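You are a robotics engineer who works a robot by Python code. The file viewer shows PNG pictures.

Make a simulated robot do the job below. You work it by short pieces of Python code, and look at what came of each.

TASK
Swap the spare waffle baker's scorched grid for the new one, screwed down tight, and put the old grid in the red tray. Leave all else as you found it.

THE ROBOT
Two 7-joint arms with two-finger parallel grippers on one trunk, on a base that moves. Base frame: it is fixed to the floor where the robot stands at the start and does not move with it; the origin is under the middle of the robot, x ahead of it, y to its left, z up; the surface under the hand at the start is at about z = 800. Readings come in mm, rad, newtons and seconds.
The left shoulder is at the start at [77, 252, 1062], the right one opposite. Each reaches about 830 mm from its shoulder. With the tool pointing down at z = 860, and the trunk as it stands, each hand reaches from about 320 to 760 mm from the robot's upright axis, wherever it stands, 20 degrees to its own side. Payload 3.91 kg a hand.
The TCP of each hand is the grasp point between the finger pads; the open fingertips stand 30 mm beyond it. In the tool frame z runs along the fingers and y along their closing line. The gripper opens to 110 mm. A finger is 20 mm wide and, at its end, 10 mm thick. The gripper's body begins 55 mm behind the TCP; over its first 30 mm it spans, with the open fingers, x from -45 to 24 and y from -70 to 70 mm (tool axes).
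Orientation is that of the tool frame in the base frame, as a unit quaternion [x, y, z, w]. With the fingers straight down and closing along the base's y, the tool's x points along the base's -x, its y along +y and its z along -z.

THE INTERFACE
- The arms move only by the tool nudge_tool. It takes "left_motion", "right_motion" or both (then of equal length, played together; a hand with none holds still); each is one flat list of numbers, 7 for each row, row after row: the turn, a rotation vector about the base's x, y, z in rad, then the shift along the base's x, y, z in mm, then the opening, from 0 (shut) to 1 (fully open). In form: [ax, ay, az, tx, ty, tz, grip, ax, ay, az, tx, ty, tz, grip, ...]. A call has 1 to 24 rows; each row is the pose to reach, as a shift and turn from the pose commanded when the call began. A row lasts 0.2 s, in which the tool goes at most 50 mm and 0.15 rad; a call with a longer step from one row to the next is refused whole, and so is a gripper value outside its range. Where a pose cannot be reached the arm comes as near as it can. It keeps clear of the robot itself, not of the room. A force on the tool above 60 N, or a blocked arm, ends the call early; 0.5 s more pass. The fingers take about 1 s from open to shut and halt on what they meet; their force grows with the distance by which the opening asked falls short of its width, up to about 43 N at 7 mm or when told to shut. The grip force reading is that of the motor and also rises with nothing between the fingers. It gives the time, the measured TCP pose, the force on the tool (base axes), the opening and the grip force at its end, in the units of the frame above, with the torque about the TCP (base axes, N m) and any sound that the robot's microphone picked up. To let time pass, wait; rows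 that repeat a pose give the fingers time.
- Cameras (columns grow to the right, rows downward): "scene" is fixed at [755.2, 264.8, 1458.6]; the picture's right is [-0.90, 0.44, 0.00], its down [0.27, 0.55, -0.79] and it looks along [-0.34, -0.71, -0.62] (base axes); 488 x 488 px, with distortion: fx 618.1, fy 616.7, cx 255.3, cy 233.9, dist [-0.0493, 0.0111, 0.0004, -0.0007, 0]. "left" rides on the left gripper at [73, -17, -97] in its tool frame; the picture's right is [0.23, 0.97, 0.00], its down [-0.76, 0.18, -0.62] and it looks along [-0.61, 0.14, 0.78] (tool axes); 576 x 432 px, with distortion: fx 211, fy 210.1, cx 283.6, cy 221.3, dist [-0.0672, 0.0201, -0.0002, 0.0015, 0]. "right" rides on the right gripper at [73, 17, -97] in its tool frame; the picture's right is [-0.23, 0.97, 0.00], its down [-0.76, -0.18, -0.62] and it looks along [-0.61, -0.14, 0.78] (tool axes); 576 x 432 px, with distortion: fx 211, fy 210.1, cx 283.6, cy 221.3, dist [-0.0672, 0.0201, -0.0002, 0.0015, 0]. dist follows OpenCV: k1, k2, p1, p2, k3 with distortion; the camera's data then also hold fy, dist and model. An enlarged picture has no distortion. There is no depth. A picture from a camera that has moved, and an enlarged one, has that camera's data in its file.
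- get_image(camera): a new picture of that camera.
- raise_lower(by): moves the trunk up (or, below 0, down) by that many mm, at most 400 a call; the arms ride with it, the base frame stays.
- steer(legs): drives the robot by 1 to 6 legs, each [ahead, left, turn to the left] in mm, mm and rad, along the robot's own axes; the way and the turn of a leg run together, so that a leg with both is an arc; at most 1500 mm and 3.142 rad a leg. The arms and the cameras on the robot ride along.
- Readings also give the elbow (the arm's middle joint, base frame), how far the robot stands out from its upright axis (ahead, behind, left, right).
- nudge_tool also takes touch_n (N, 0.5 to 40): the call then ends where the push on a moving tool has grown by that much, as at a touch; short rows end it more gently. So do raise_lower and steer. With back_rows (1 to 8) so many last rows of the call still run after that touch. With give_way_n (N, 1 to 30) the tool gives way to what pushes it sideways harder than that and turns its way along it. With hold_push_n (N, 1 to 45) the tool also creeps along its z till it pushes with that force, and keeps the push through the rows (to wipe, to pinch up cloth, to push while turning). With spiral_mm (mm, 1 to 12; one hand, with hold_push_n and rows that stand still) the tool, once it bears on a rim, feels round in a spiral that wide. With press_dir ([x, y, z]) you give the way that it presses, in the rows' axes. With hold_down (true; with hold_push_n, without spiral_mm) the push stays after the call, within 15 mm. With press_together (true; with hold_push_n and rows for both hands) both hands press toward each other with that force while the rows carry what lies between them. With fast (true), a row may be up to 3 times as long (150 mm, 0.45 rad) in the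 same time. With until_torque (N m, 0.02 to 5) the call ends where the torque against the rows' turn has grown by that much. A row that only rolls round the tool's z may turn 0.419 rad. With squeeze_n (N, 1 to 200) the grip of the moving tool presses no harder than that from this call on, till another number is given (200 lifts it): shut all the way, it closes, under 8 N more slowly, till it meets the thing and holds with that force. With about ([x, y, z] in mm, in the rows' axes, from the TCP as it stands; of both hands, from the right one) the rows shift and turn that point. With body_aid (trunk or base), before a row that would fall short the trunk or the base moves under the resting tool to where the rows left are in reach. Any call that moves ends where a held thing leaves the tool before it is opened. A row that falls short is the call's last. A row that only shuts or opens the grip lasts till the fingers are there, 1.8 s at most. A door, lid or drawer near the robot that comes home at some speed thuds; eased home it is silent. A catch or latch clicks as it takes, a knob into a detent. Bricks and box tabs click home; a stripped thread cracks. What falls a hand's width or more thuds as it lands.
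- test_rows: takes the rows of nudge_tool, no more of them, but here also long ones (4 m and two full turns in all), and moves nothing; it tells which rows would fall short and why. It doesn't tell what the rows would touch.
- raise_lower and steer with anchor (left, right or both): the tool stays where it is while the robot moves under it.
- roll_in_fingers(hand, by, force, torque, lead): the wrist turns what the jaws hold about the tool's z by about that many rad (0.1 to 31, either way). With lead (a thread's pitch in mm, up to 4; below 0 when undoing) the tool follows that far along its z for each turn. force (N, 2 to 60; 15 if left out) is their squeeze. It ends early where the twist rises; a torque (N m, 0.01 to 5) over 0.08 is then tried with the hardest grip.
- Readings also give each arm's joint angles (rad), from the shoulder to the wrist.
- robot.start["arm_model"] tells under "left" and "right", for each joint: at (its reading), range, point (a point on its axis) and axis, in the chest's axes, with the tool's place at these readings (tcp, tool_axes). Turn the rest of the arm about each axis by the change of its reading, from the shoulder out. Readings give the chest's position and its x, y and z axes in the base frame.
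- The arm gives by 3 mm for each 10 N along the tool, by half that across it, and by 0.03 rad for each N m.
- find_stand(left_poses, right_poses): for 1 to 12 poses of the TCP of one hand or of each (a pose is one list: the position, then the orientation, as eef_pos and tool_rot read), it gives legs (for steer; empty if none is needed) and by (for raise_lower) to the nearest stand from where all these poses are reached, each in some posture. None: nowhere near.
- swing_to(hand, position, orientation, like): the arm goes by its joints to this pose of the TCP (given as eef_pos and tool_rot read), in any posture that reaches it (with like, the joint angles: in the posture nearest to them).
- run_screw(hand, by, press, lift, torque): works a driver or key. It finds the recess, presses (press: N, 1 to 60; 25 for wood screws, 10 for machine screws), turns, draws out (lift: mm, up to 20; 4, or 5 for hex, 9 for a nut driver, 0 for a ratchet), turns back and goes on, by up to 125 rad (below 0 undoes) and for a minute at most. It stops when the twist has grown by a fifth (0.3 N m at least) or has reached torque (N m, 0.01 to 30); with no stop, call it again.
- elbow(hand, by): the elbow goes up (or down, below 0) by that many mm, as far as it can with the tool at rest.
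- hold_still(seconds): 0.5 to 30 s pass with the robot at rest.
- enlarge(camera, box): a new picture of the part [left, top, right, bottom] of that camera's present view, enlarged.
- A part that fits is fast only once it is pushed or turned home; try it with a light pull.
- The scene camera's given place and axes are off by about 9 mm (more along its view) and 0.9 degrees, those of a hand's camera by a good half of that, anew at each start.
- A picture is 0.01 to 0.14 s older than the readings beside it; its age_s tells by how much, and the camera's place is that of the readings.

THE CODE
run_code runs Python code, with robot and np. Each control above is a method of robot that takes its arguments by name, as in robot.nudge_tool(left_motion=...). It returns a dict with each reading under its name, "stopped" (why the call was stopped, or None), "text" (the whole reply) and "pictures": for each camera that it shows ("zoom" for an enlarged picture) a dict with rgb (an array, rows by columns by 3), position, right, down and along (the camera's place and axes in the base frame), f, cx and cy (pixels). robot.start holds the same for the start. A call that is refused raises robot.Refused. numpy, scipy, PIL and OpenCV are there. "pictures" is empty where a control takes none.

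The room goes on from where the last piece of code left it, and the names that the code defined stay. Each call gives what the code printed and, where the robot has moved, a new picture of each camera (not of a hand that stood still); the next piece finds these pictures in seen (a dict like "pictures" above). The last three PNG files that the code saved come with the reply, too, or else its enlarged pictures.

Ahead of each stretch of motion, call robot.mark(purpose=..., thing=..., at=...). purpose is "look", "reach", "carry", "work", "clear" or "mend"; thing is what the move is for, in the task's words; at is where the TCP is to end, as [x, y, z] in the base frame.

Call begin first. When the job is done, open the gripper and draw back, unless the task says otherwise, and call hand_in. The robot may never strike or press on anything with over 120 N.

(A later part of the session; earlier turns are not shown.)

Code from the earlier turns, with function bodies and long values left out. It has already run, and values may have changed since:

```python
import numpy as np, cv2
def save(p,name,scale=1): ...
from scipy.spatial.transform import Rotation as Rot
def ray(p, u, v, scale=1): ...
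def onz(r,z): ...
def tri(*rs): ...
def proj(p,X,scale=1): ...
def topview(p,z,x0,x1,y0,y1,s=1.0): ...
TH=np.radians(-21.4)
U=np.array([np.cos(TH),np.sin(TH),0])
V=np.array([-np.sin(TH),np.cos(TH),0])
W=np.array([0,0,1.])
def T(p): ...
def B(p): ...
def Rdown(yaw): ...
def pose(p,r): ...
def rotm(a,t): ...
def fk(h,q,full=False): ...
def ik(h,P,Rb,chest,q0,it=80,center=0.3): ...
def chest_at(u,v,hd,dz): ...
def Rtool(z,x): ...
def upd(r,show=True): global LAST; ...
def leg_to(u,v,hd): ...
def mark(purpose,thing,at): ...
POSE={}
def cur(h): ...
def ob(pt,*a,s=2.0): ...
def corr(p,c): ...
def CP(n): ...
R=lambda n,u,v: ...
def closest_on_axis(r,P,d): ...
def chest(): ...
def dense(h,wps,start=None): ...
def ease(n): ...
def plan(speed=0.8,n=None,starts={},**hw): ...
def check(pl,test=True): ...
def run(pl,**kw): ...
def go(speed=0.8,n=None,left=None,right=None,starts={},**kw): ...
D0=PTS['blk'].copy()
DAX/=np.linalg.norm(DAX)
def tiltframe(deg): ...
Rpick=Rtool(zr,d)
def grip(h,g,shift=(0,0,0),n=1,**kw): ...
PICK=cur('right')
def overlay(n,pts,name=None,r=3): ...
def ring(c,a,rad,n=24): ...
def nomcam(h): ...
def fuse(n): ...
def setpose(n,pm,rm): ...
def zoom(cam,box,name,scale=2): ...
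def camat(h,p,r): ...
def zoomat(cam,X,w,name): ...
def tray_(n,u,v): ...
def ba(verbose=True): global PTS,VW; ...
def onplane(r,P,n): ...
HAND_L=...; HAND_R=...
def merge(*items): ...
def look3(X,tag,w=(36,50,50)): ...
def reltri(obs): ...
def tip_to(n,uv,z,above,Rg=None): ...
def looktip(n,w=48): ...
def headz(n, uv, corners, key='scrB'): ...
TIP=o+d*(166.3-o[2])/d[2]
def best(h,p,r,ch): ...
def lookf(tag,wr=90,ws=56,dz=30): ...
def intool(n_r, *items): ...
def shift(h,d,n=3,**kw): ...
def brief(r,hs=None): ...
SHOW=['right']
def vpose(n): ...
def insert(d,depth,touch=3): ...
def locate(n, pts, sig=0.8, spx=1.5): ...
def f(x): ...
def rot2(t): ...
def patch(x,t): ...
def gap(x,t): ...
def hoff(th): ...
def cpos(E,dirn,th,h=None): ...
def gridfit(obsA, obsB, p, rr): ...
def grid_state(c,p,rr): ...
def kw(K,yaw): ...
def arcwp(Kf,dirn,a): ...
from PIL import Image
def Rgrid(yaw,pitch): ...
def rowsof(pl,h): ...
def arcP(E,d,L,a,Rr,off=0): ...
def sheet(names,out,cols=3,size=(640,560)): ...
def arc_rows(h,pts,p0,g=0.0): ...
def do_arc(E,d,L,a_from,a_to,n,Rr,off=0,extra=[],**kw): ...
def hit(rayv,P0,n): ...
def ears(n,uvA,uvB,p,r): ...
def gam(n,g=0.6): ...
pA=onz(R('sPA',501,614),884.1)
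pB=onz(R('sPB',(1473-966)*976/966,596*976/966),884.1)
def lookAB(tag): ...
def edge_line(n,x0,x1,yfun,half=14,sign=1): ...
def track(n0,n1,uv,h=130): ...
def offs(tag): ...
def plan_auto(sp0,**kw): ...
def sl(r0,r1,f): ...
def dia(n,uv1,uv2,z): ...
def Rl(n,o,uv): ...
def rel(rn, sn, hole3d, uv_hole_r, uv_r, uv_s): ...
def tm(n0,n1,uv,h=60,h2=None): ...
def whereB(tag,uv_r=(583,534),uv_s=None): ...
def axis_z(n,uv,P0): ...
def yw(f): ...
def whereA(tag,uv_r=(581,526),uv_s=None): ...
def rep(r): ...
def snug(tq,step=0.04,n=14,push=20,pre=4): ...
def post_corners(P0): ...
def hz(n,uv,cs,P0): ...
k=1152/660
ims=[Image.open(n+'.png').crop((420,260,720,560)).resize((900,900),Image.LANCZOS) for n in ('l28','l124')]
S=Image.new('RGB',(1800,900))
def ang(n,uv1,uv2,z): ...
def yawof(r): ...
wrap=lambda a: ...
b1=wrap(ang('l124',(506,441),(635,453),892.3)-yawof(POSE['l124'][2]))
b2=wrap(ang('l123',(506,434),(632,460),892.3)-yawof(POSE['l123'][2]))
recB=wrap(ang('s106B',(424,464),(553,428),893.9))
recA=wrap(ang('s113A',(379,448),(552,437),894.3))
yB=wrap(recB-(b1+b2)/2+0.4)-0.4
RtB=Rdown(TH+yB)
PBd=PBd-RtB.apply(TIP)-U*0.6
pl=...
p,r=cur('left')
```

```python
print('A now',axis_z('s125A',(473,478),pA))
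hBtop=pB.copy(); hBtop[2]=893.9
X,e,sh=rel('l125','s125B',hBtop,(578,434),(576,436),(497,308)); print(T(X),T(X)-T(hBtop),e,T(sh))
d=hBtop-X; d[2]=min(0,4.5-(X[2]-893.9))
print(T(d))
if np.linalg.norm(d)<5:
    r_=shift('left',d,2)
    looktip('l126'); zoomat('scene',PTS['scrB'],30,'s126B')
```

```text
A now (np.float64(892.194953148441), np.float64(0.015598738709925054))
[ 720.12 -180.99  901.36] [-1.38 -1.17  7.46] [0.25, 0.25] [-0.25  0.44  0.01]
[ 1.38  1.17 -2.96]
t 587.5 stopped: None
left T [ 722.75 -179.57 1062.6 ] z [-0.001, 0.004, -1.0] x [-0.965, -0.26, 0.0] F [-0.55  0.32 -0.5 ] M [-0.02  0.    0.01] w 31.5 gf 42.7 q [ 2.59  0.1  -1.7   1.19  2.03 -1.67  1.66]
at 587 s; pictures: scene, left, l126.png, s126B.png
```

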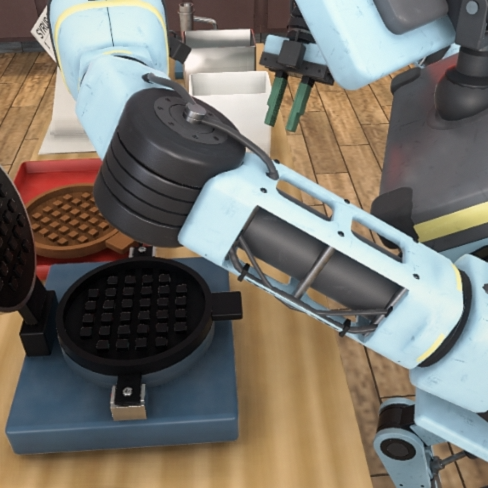

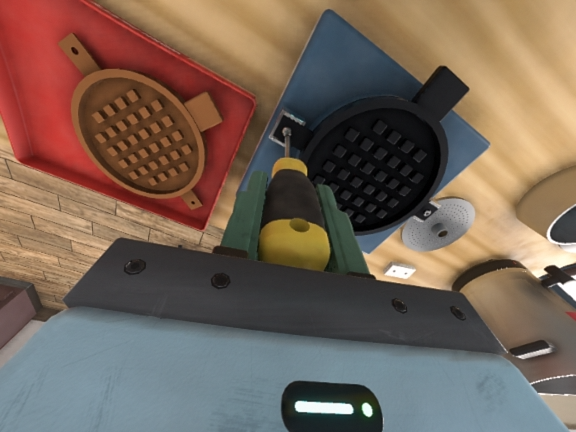

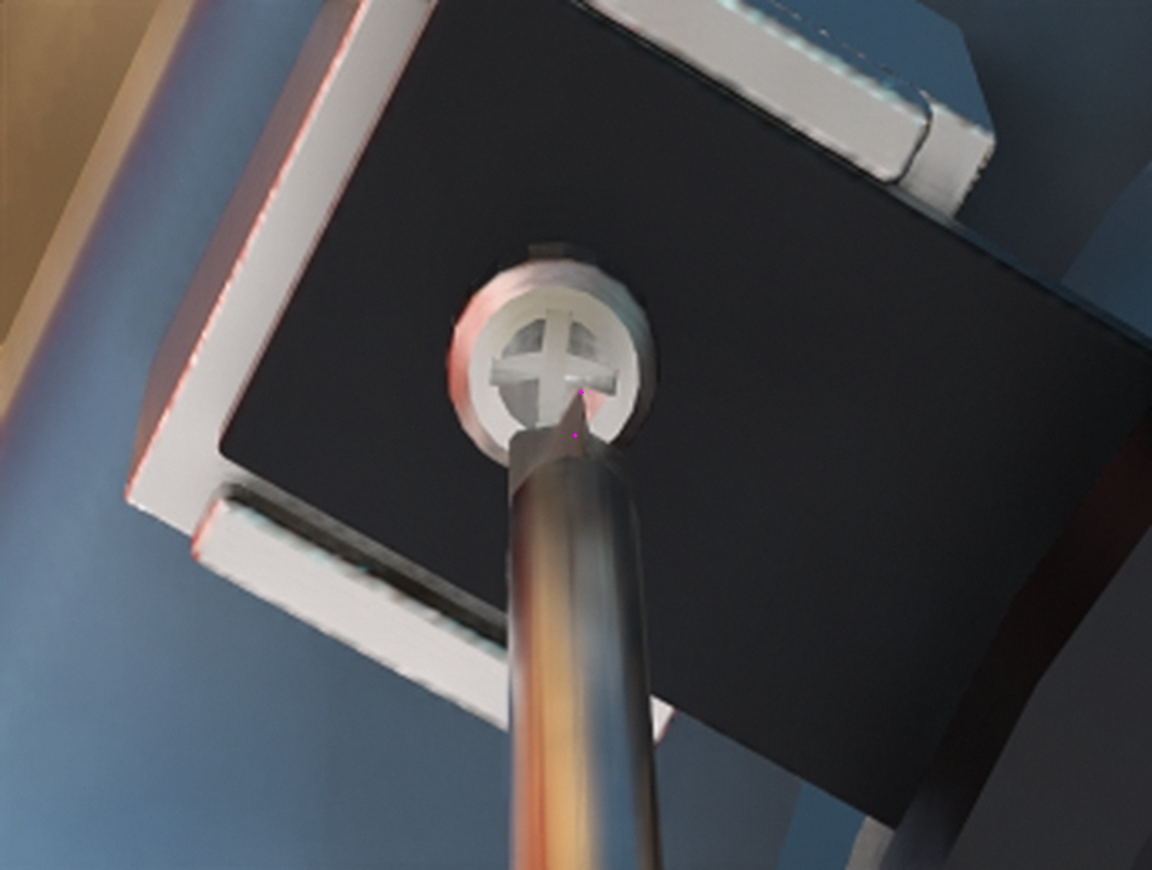

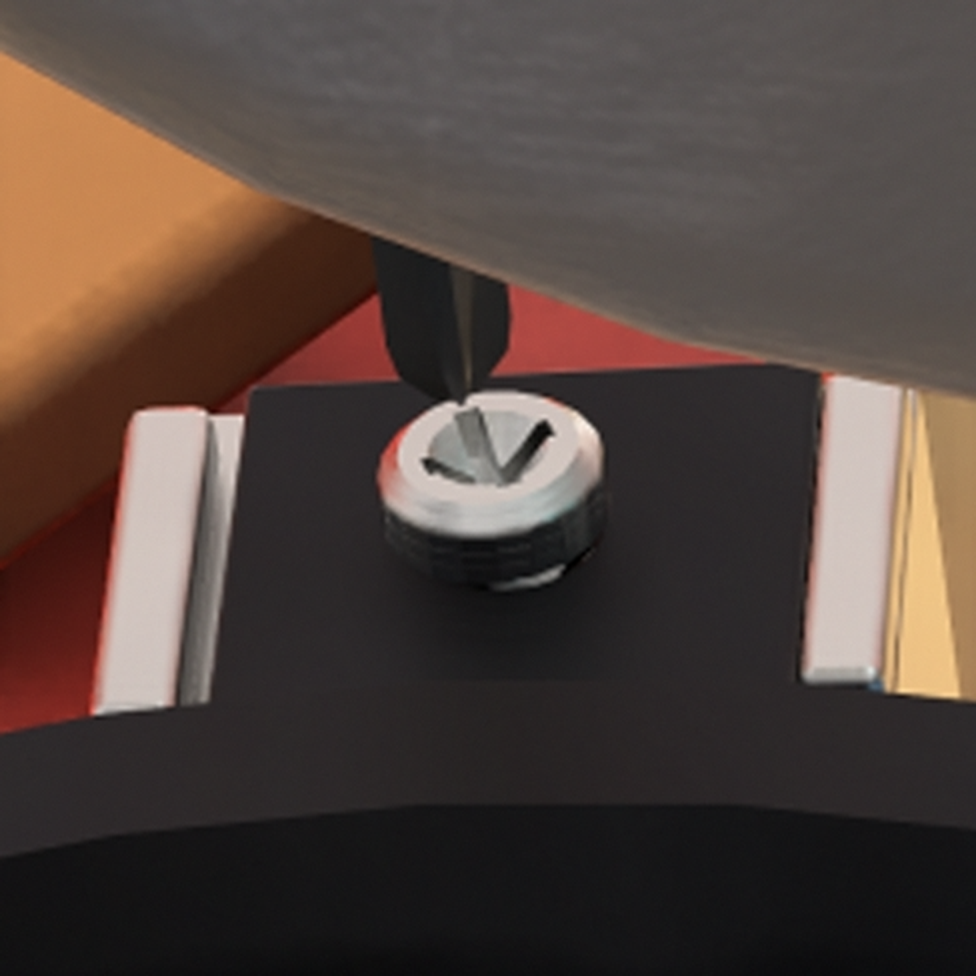

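```python
X,e,sh=rel('l126','s126B',hBtop,(553,373),(576,436),(448,389)); print(T(X),T(X)-T(hBtop),e,T(sh))
d=(hBtop-X)*0.7; d[2]=-0.5
print(T(d))
if 0.8<np.linalg.norm(d)<5:
    r_=shift('left',d,2)
    looktip('l127'); zoomat('scene',PTS['scrB'],30,'s127B')
```

```text
[ 722.61 -178.01  898.91] [1.11 1.82 5.01] [0.16, 0.16] [ 0.19 -0.08  0.03]
[-0.78 -1.27 -0.5 ]
t 588.0 stopped: None
left T [ 722.68 -181.85 1062.3 ] z [-0.002, 0.006, -1.0] x [-0.965, -0.26, 0.0] F [ 0.04 -0.09 -1.2 ] M [-0.01  0.01 -0.02] w 31.5 gf 42.9 q [ 2.59  0.09 -1.7   1.19  2.02 -1.67  1.67]
at 588 s; pictures: scene, l127.png, s127B.png
```

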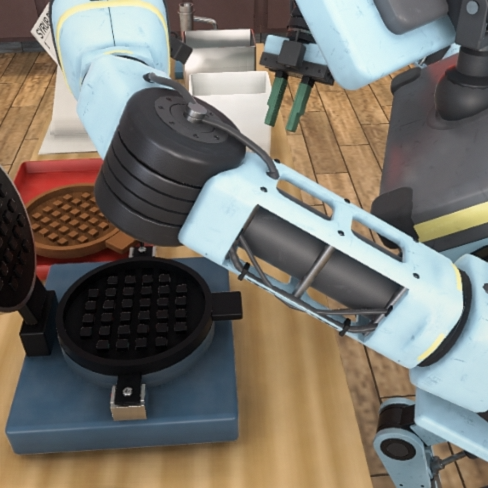

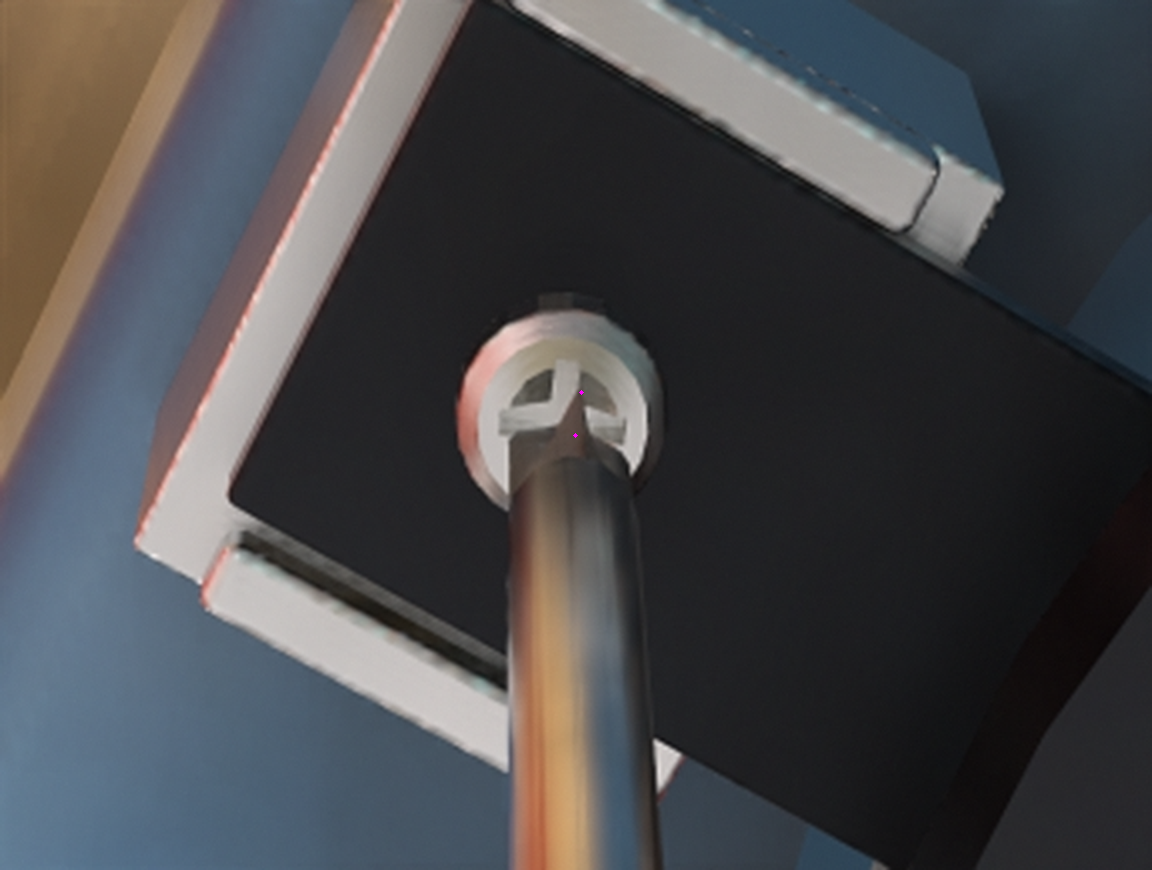

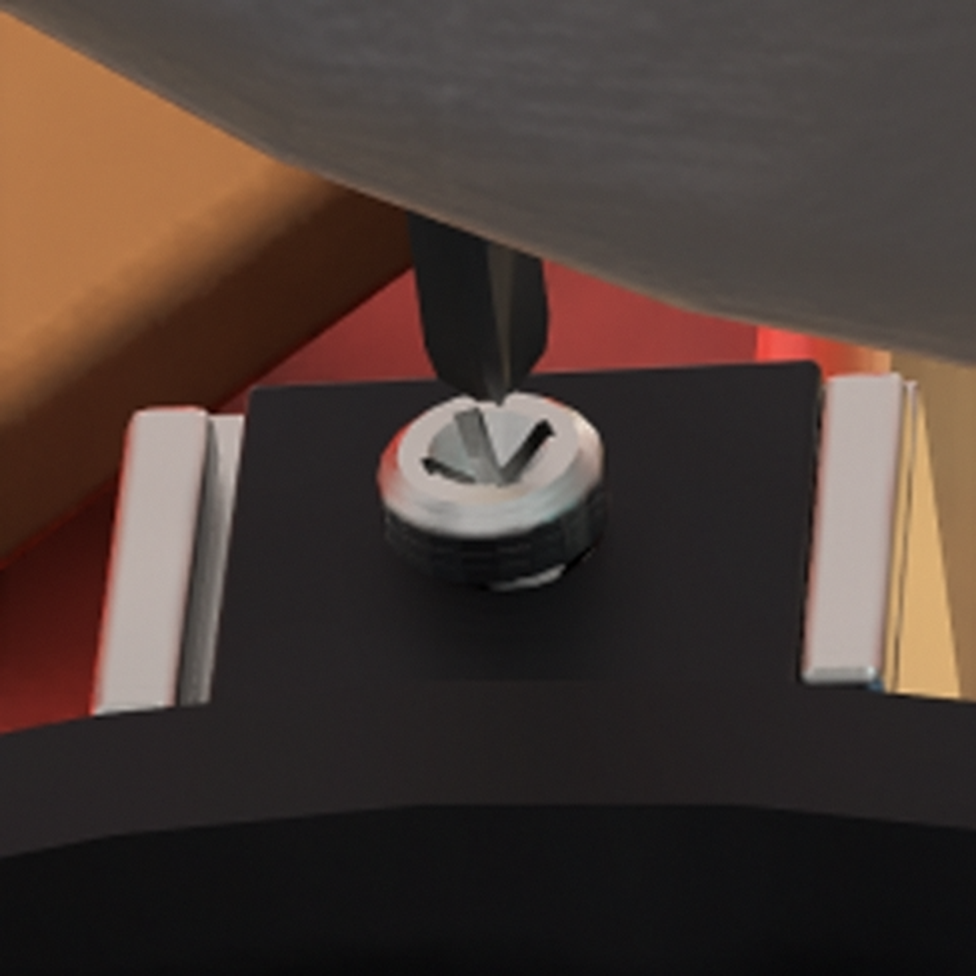

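```python
p,r=cur('left')
mark('work','right screw of the new grid',p-W*9)
r_=upd(robot.run_screw(hand='left',by=18,press=14,lift=4),False); brief(r_); rep(r_)
looktip('l128'); zoomat('scene',PTS['scrB'],30,'s128B'); zoomat('right',hBtop,36,'r128'); print(T(np.array(r_['left_elbow'])))
```

```text
t 641.0 stopped: the twist has grown
left T [ 722.96 -181.2  1052.8 ] z [-0.01, -0.002, -1.0] x [0.92, -0.391, -0.009] F [-1.17 -0.57 -0.9 ] M [-0.02  0.11 -0.06] w 31.4 gf 42.8 q [ 2.36  0.09 -1.34  1.2   1.71 -1.88 -2.07]
  > turned: 6.946
  > stopped: the twist has grown
left_force: [-1.3, -0.1, -0.9]
left_ft_torque: [0.02, 0.11, -0.06]
left_grip_width: 31.4
left_grip_force: 42.8
turned: 6.946
stopped: the twist has grown
[ 666.32  109.69 1146.6 ]
at 641 s; pictures: scene, left, l128.png, s128B.png, r128.png
```

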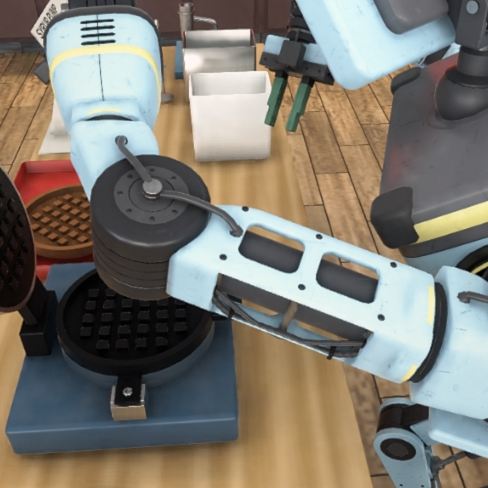

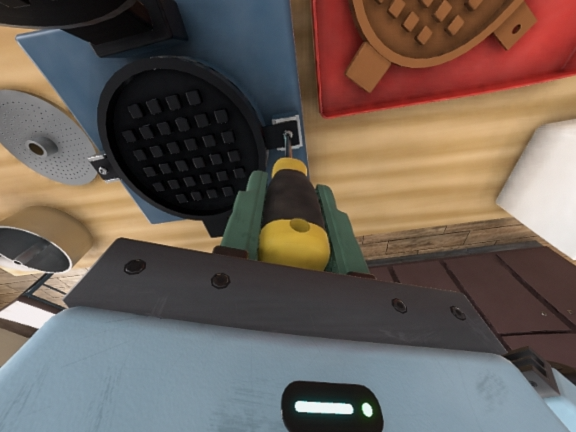

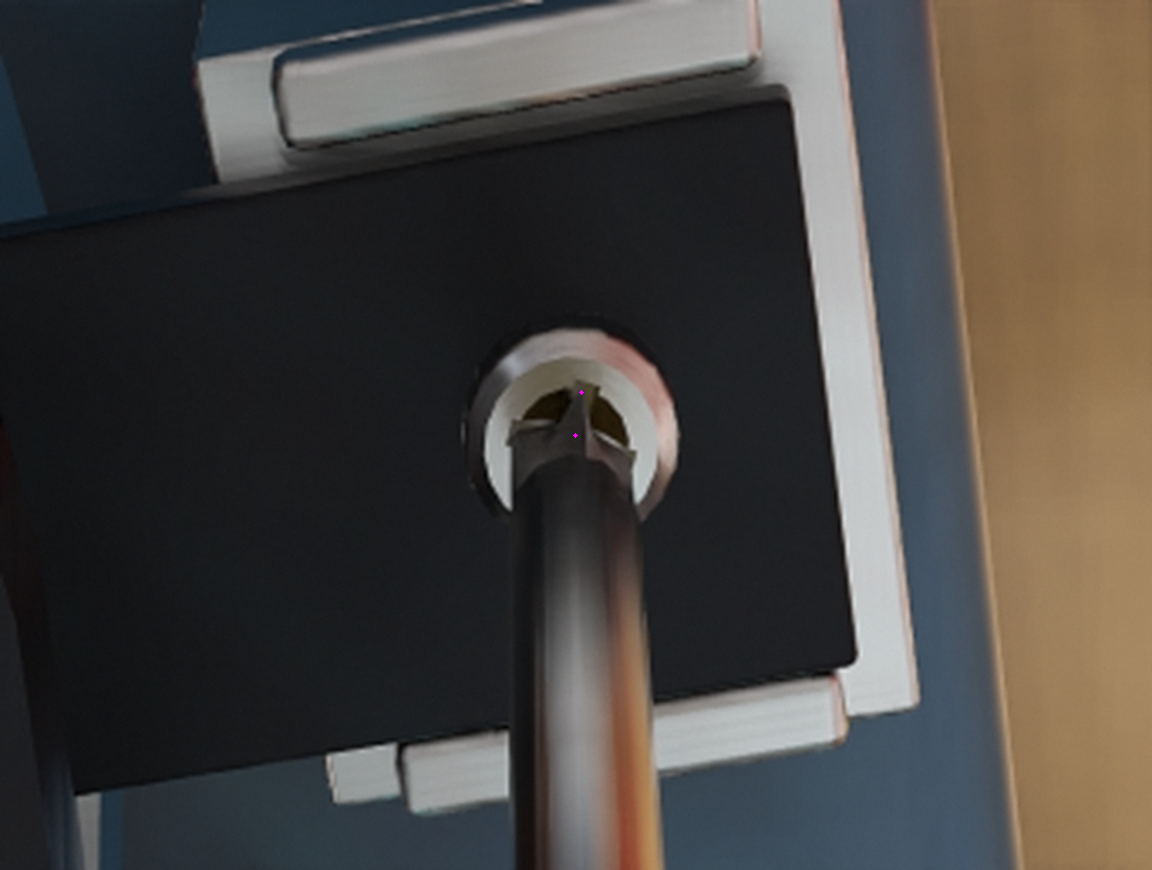

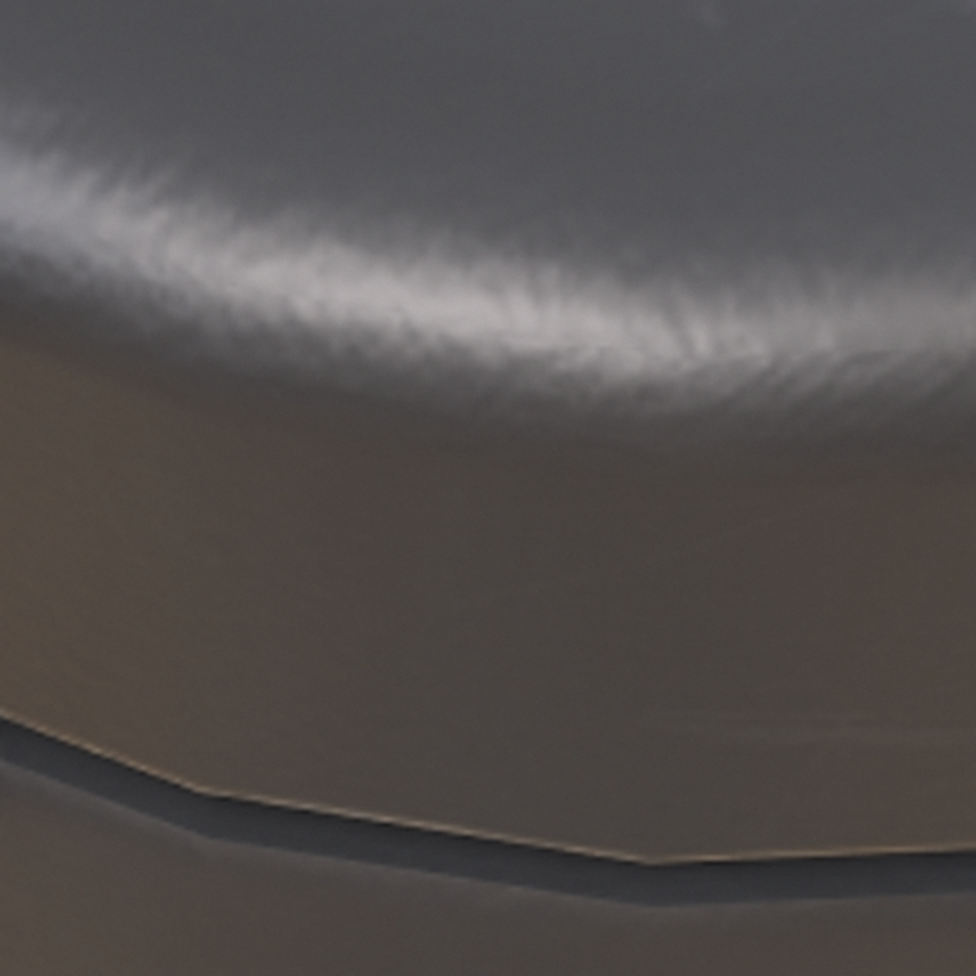

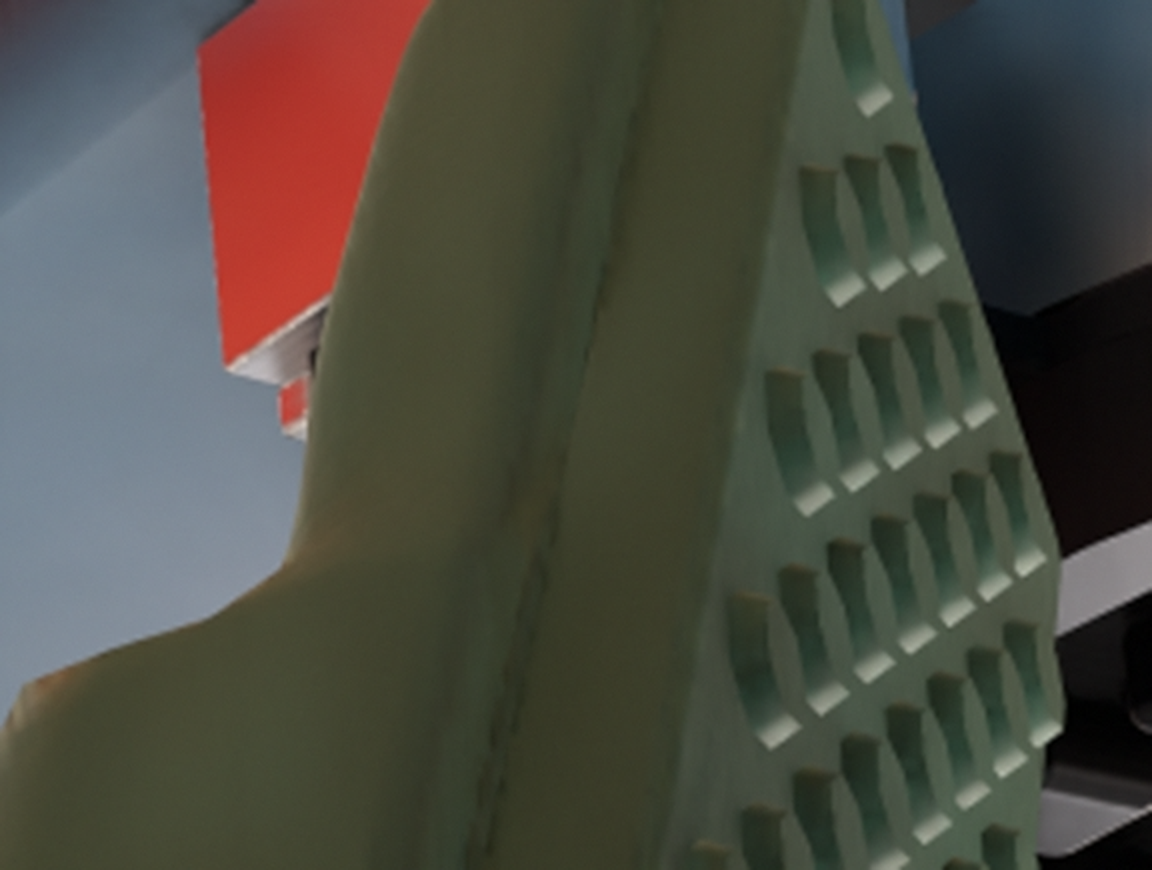

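```python
r_=snug(0.65,n=19)
looktip('l129')
print('recess before',wrap(ang('l128',(508,433),(635,461),892.3)))
```

```text
t 646.7 stopped: stopped in row 18 (left hand): the torque grew by the amount asked; the commanded pose is now the measured one
left T [ 721.4  -179.13 1052.9 ] z [-0.003, -0.005, -1.0] x [0.642, -0.767, 0.002] F [-0.93  0.17 -1.5 ] M [0.01 0.07 0.04] w 31.4 gf 43.1 q [ 2.33  0.09 -1.3   1.22  1.67 -1.91 -2.54]
  > stopped in row 18 (left hand): the torque grew by the amount asked; the commanded pose is now the measured one
left_force: [-0.8, 0.5, -1.5]
left_ft_torque: [0.03, 0.06, 0.04]
left_grip_width: 31.4
left_grip_force: 43.1
left joints allow a turn about the tool's z of: [0.349, -5.585]
stopped in row 18 (left hand): the torque grew by the amount asked; the commanded pose is now the measured one
hand turned 0.47190564549874187
recess before -0.3715381720972948
at 647 s; pictures: scene, left, l129.png
```

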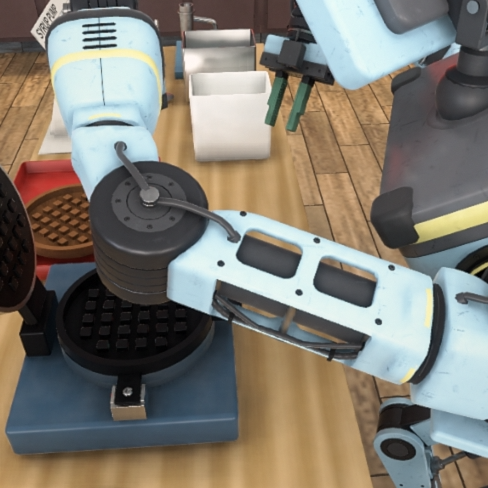

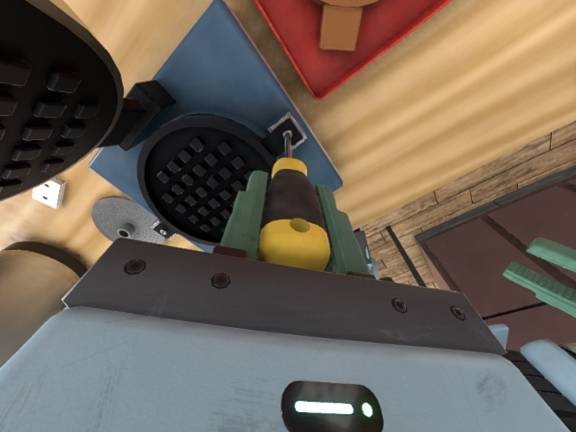

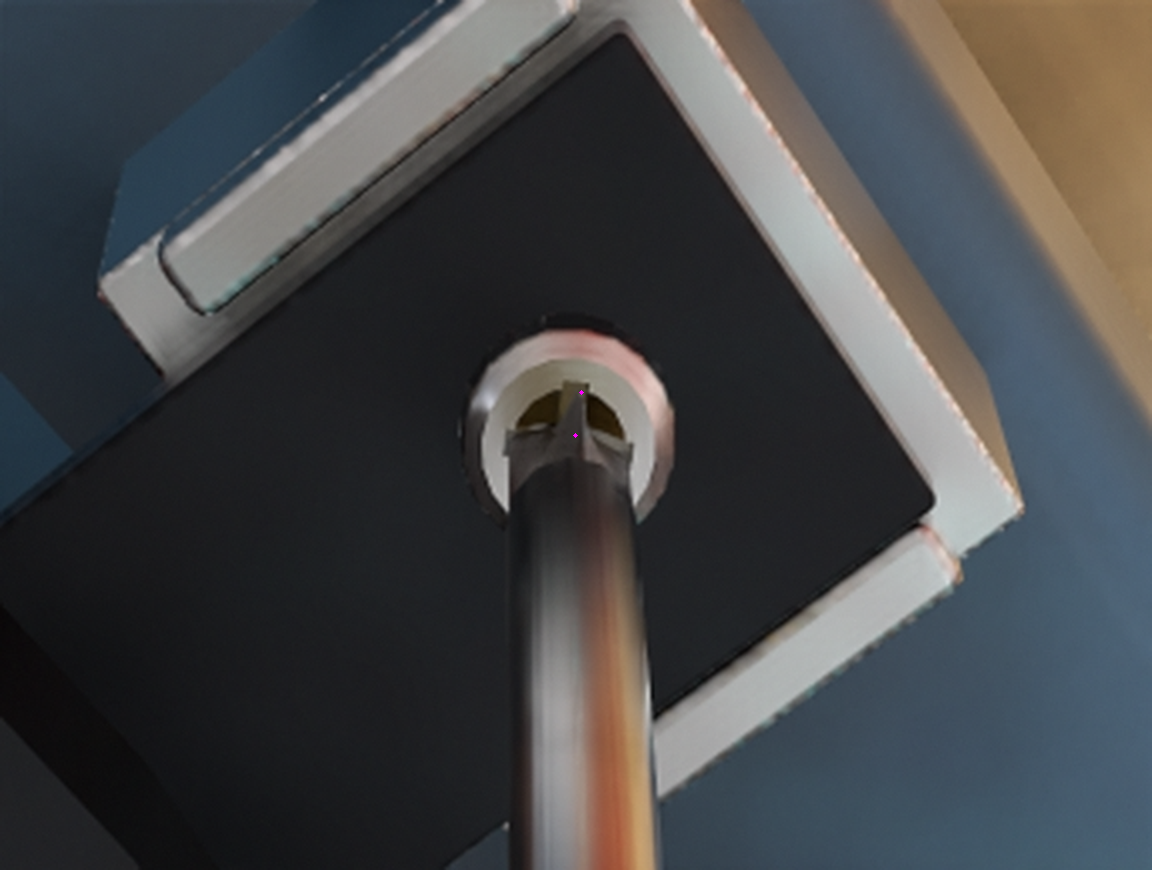

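```python
print('recess after',wrap(ang('l129',(504,443),(633,456),892.3)))
print([type(x) for x in (HAND_L,HAND_R,PICK)])
def asPR(x):
    return (x[0],x[1]) if isinstance(x,(tuple,list)) else (x,None)
PL,RL=asPR(HAND_L); PR,RR=asPR(HAND_R); PP,RP=asPR(PICK)
RP=RP or Rpick
for nm,(P_,R_) in {'L':(PL,RL),'R':(PR,RR),'P':(PP,RP)}.items():
    print(nm,T(P_),'z',T(R_.apply([0,0,1])),'x',T(R_.apply([1,0,0])))
print('left TCP in right tool',RR.inv().apply(PL-PR),'tip',RR.inv().apply(PL+RL.apply(TIP)-PR))
print('D0',T(D0),'DAX',T(DAX))
p,r=cur('left')
pl=plan_auto(0.85,left=[(p+W*18,r,0.0),(p+W*40-U*25+V*12,sl(r,RL,0.15),0.0),(0.5*(p+PL)+W*35,sl(r,RL,0.55),0.0),(PL,RL,0.0)])
for rw in rowsof(pl,'left'):
    rr=Rot.from_rotvec(rw[:3])*r
    print(T(p+rw[3:6]),'tip',T(p+rw[3:6]+rr.apply(TIP)),'cam',np.round(T(p+rw[3:6]+rr.apply([90,-17,-105]))))
check(pl)
ch=chest(); q=np.array(r_['right_joint angles'])
for P_,R_ in [(PR-RR.apply([0,0,60]),RR),(PR,RR),(PP+W*60,RP),(PP,RP)]:
    out=ik('right',P_,R_,ch,q); q=out[0]; print(out[0],out[1],out[2],T(out[3]))
```

```text
recess after -0.7330352054219582
[<class 'tuple'>, <class 'tuple'>, <class 'tuple'>]
L [ 578.78  -59.95 1080.1 ] z [-0.16 -0.68 -0.72] x [ 0.16  0.7  -0.7 ]
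R [ 557.42 -148.23 1017.4 ] z [ 0.16  0.69 -0.71] x [-0.17 -0.69 -0.7 ]
P [ 514.73 -109.75  831.5 ] z [ 0.02  0.06 -1.  ] x [-0.23 -0.97 -0.06]
left TCP in right tool [-108.63   -0.3    19.52] tip [57.66 -0.78 21.94]
D0 [ 507.94 -147.83  805.02] DAX [0.23 0.97 0.06]
[ 721.4  -179.13 1066.17] tip [ 719.98 -179.85  899.88] cam [ 793. -237. 1171.]
[ 720.37 -178.7  1076.67] tip [ 715.7  -180.29  910.44] cam [ 796. -232. 1181.]
[ 713.27 -175.65 1085.44] tip [ 701.92 -179.53  919.57] cam [ 798. -221. 1186.]
[ 700.31 -169.43 1091.68] tip [ 680.48 -177.31  926.76] cam [ 795. -202. 1188.]
[ 691.4  -163.53 1094.4 ] tip [ 663.72 -176.42  930.92] cam [ 795. -183. 1186.]
[ 684.07 -157.11 1096.54] tip [ 649.33 -175.93  934.99] cam [ 794. -162. 1182.]
[ 677.39 -150.13 1098.3 ] tip [ 636.5  -175.67  939.14] cam [ 792. -140. 1177.]
[ 671.02 -142.73 1099.68] tip [ 625.02 -175.68  943.3 ] cam [ 787. -117. 1172.]
[ 664.61 -135.1  1100.68] tip [ 614.62 -175.99  947.43] cam [ 780.  -94. 1166.]
[ 657.82 -127.38 1101.29] tip [ 605.04 -176.59  951.46] cam [ 771.  -71. 1160.]
[ 650.3  -119.74 1101.5 ] tip [ 595.99 -177.5   955.31] cam [ 758.  -49. 1153.]
[ 642.06 -112.14 1101.06] tip [ 587.51 -178.53  958.68] cam [ 743.  -27. 1146.]
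[ 633.39 -104.43 1099.75] tip [ 579.88 -179.34  961.25] cam [ 725.   -7. 1138.]
[ 624.31  -96.6  1097.64] tip [ 573.12 -179.77  963.03] cam [ 705.   12. 1130.]
[ 614.84  -88.66 1094.8 ] tip [ 567.19 -179.67  964.02] cam [ 683.   30. 1122.]
[ 604.98  -80.6  1091.29] tip [ 562.03 -178.89  964.2 ] cam [ 659.   46. 1113.]
[ 594.76  -72.43 1087.19] tip [ 557.58 -177.29  963.59] cam [ 634.   60. 1105.]
[ 586.86  -66.22 1083.78] tip [ 554.66 -175.49  962.62] cam [ 614.   70. 1099.]
[ 581.49  -62.05 1081.35] tip [ 552.87 -173.96  961.72] cam [ 601.   75. 1095.]
[ 578.78  -59.95 1080.1 ] tip [ 552.03 -173.1   961.2 ] cam [ 594.   78. 1093.]
left 20 rows; margin 0.22 err 0.0 [ 2.07  0.78 -0.93  2.27  1.9  -1.28  0.07] [ 663.91  333.11 1066.81]
every row is in reach
[ 1.97  0.74 -0.92  2.2   1.93 -1.3  -0.15] 1.900406562993012e-13 0.3130025667444283 [ 387.99 -553.42 1040.68]
[ 1.93  0.65 -1.05  2.23  1.77 -1.21 -0.09] 3.1858822705990217e-13 0.28538616058819466 [ 410.94 -534.63 1025.21]
[ 2.26  0.25 -1.62  2.19  1.64 -1.43  0.29] 3.2978376435638346e-13 0.32264272591743337 [ 497.73 -427.53 1105.36]
[ 2.13  0.24 -1.72  2.18  1.47 -1.4   0.3 ] 1.9046395170851685e-13 0.3314912102565022 [ 501.13 -426.12 1060.36]
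at 647 s; pictures: scene
```

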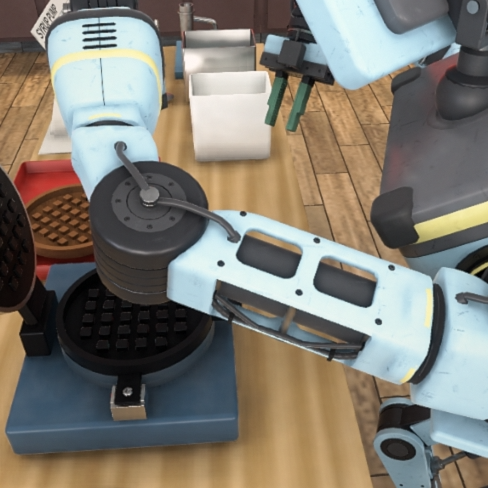

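```python
zoom('scene',[170,55,290,175],'s130')
print('container',[np.round(T(onz(R('s130',(u-170)*976/120,(v-55)*976/120),801))) for u,v in [(196,161),(271,158)]])
pr,rr=cur('right')
Ppre=PR-RR.apply([0,0,42])
plr=plan(0.7,right=[(PR-RR.apply([0,0,85])-W*12,RR,0.25),(Ppre,RR,0.25)])
print(len(rowsof(plr,'right')))
plm=merge((pl,0),(plr,24-len(rowsof(plr,'right'))))
check(plm)
SHOW[:]=['left','right']
mark('carry','screwdriver',PL)
r_=run(plm)
p,r=cur('right'); zoomat('right',p+r.apply([0,0,60]),150,'r131')
p,r=cur('left'); zoomat('left',p+r.apply([0,0,110]),130,'l131')
zoomat('scene',PTS['scrB'],30,'s131B')
```

```text
container [array([ 651., -579.,  801.]), array([ 494., -579.,  801.])]
8
left 20 rows; margin 0.22 err 0.0 [ 2.07  0.78 -0.93  2.27  1.9  -1.28  0.07] [ 663.91  333.11 1066.81]
right 8 rows; margin 0.18 err 0.0 [ 1.96  0.72 -0.96  2.21  1.89 -1.27 -0.13] [ 394.32 -548.71 1037.03]
every row is in reach
t 651.9 stopped: None
left T [ 580.71  -61.88 1080.  ] z [-0.168, -0.675, -0.718] x [0.16, 0.7, -0.696] F [ 1.13  0.12 -0.2 ] M [0.06 0.02 0.  ] w 31.4 gf 43.2 q [ 2.52  0.89 -1.46  2.26  2.1  -0.96 -0.09]
right T [ 549.67 -177.8  1046.1 ] z [0.16, 0.685, -0.711] x [-0.167, -0.691, -0.703] F [-0.62 -0.35 -1.  ] M [-0.    0.01  0.  ] w 26.7 gf 0.0 q [ 1.95  0.72 -0.95  2.23  1.88 -1.28 -0.12]
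at 652 s; pictures: scene, right, left, r131.png, l131.png, s131B.png
```

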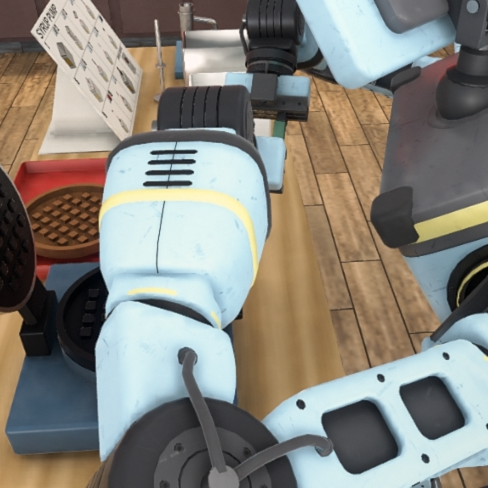

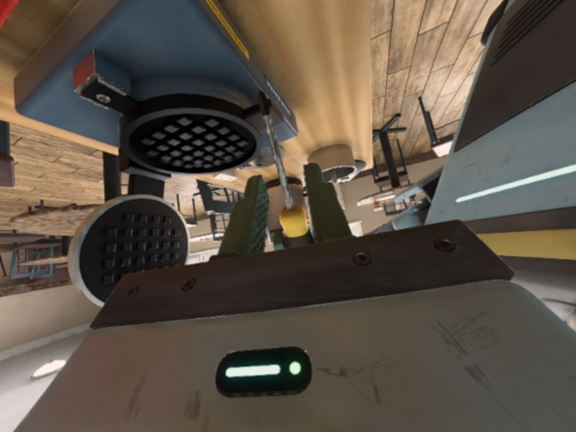

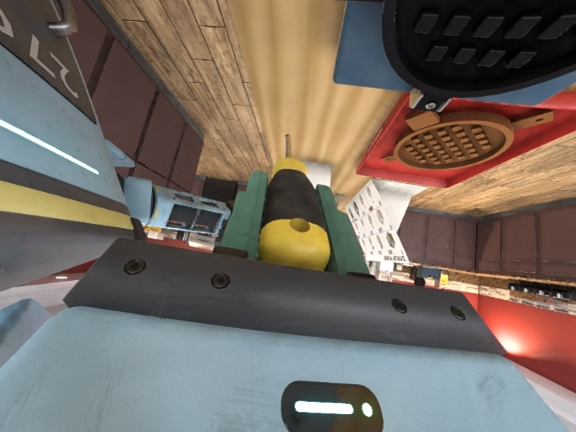

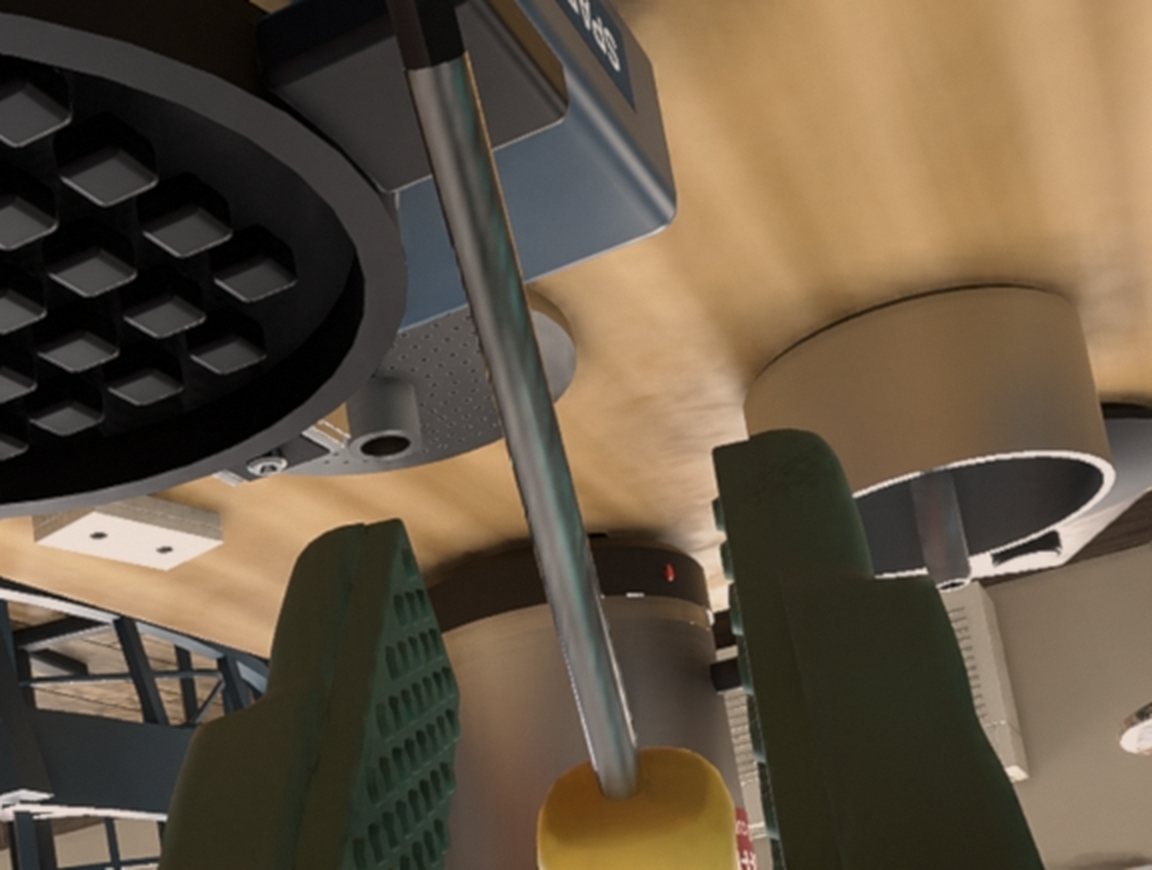

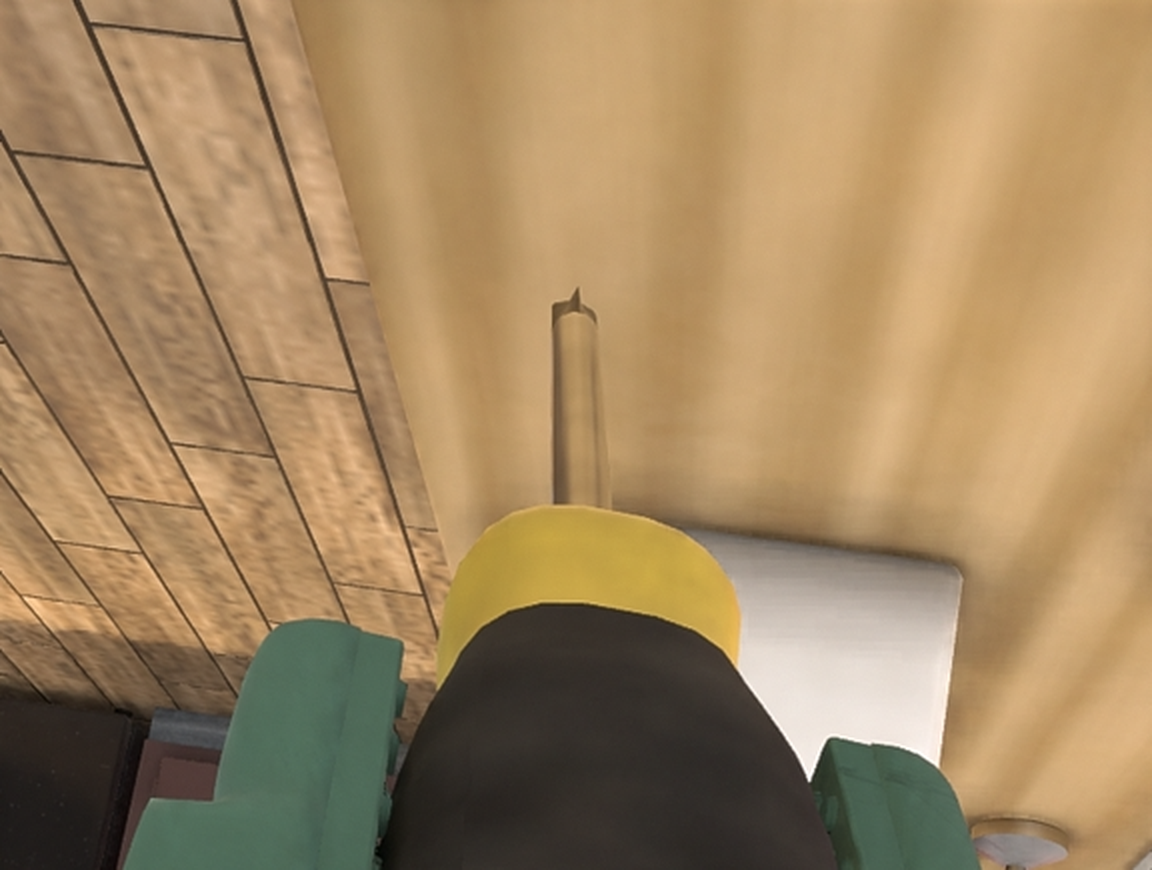

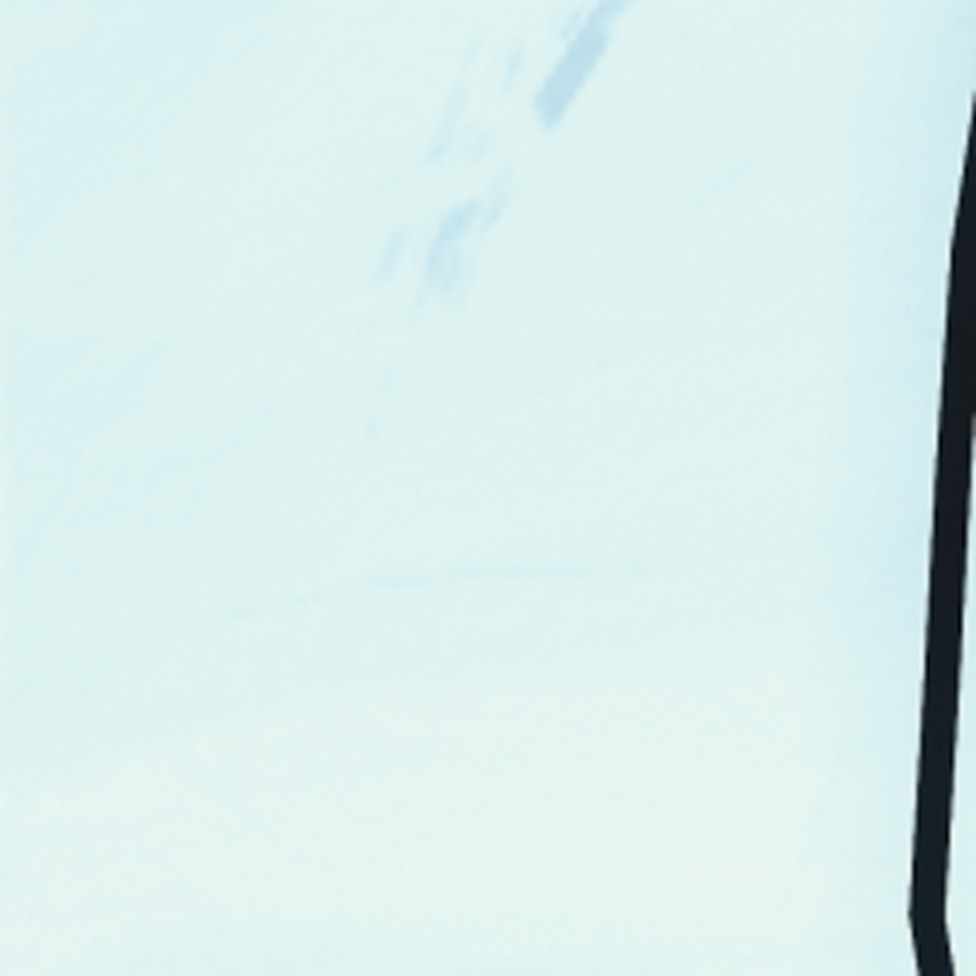

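```python
zoomat('right',hBtop,56,'r132'); gam('r132')
pL,rL=POSE['l131'][1:]; pR,rR=POSE['r131'][1:]
for zz in (60,109,166.3):
    X=pL+rL.apply([TIP[0],TIP[1],zz]); print(rR.inv().apply(X-pR))
for uv in [(437,66),(530,400),(618,785)]:
    X=hit(R('r131',*uv),pR+rR.apply([0,0,63]),rR.apply([0,0,1])); print(rR.inv().apply(X-pR))
# depth from the shaft's apparent width against the earlier hold
sheet(['r8','r9','r7'],'sh1',2,(1000,750))
```

```text
[-49.74  -2.89  61.05]
[-0.75 -2.75 62.08]
[56.53 -2.59 63.28]
[38.41 -4.57 63.  ]
[ 4.75 -4.03 63.  ]
[-47.27  -5.57  63.  ]
at 652 s; pictures: r132.png, r132g.png, sh1.png
```

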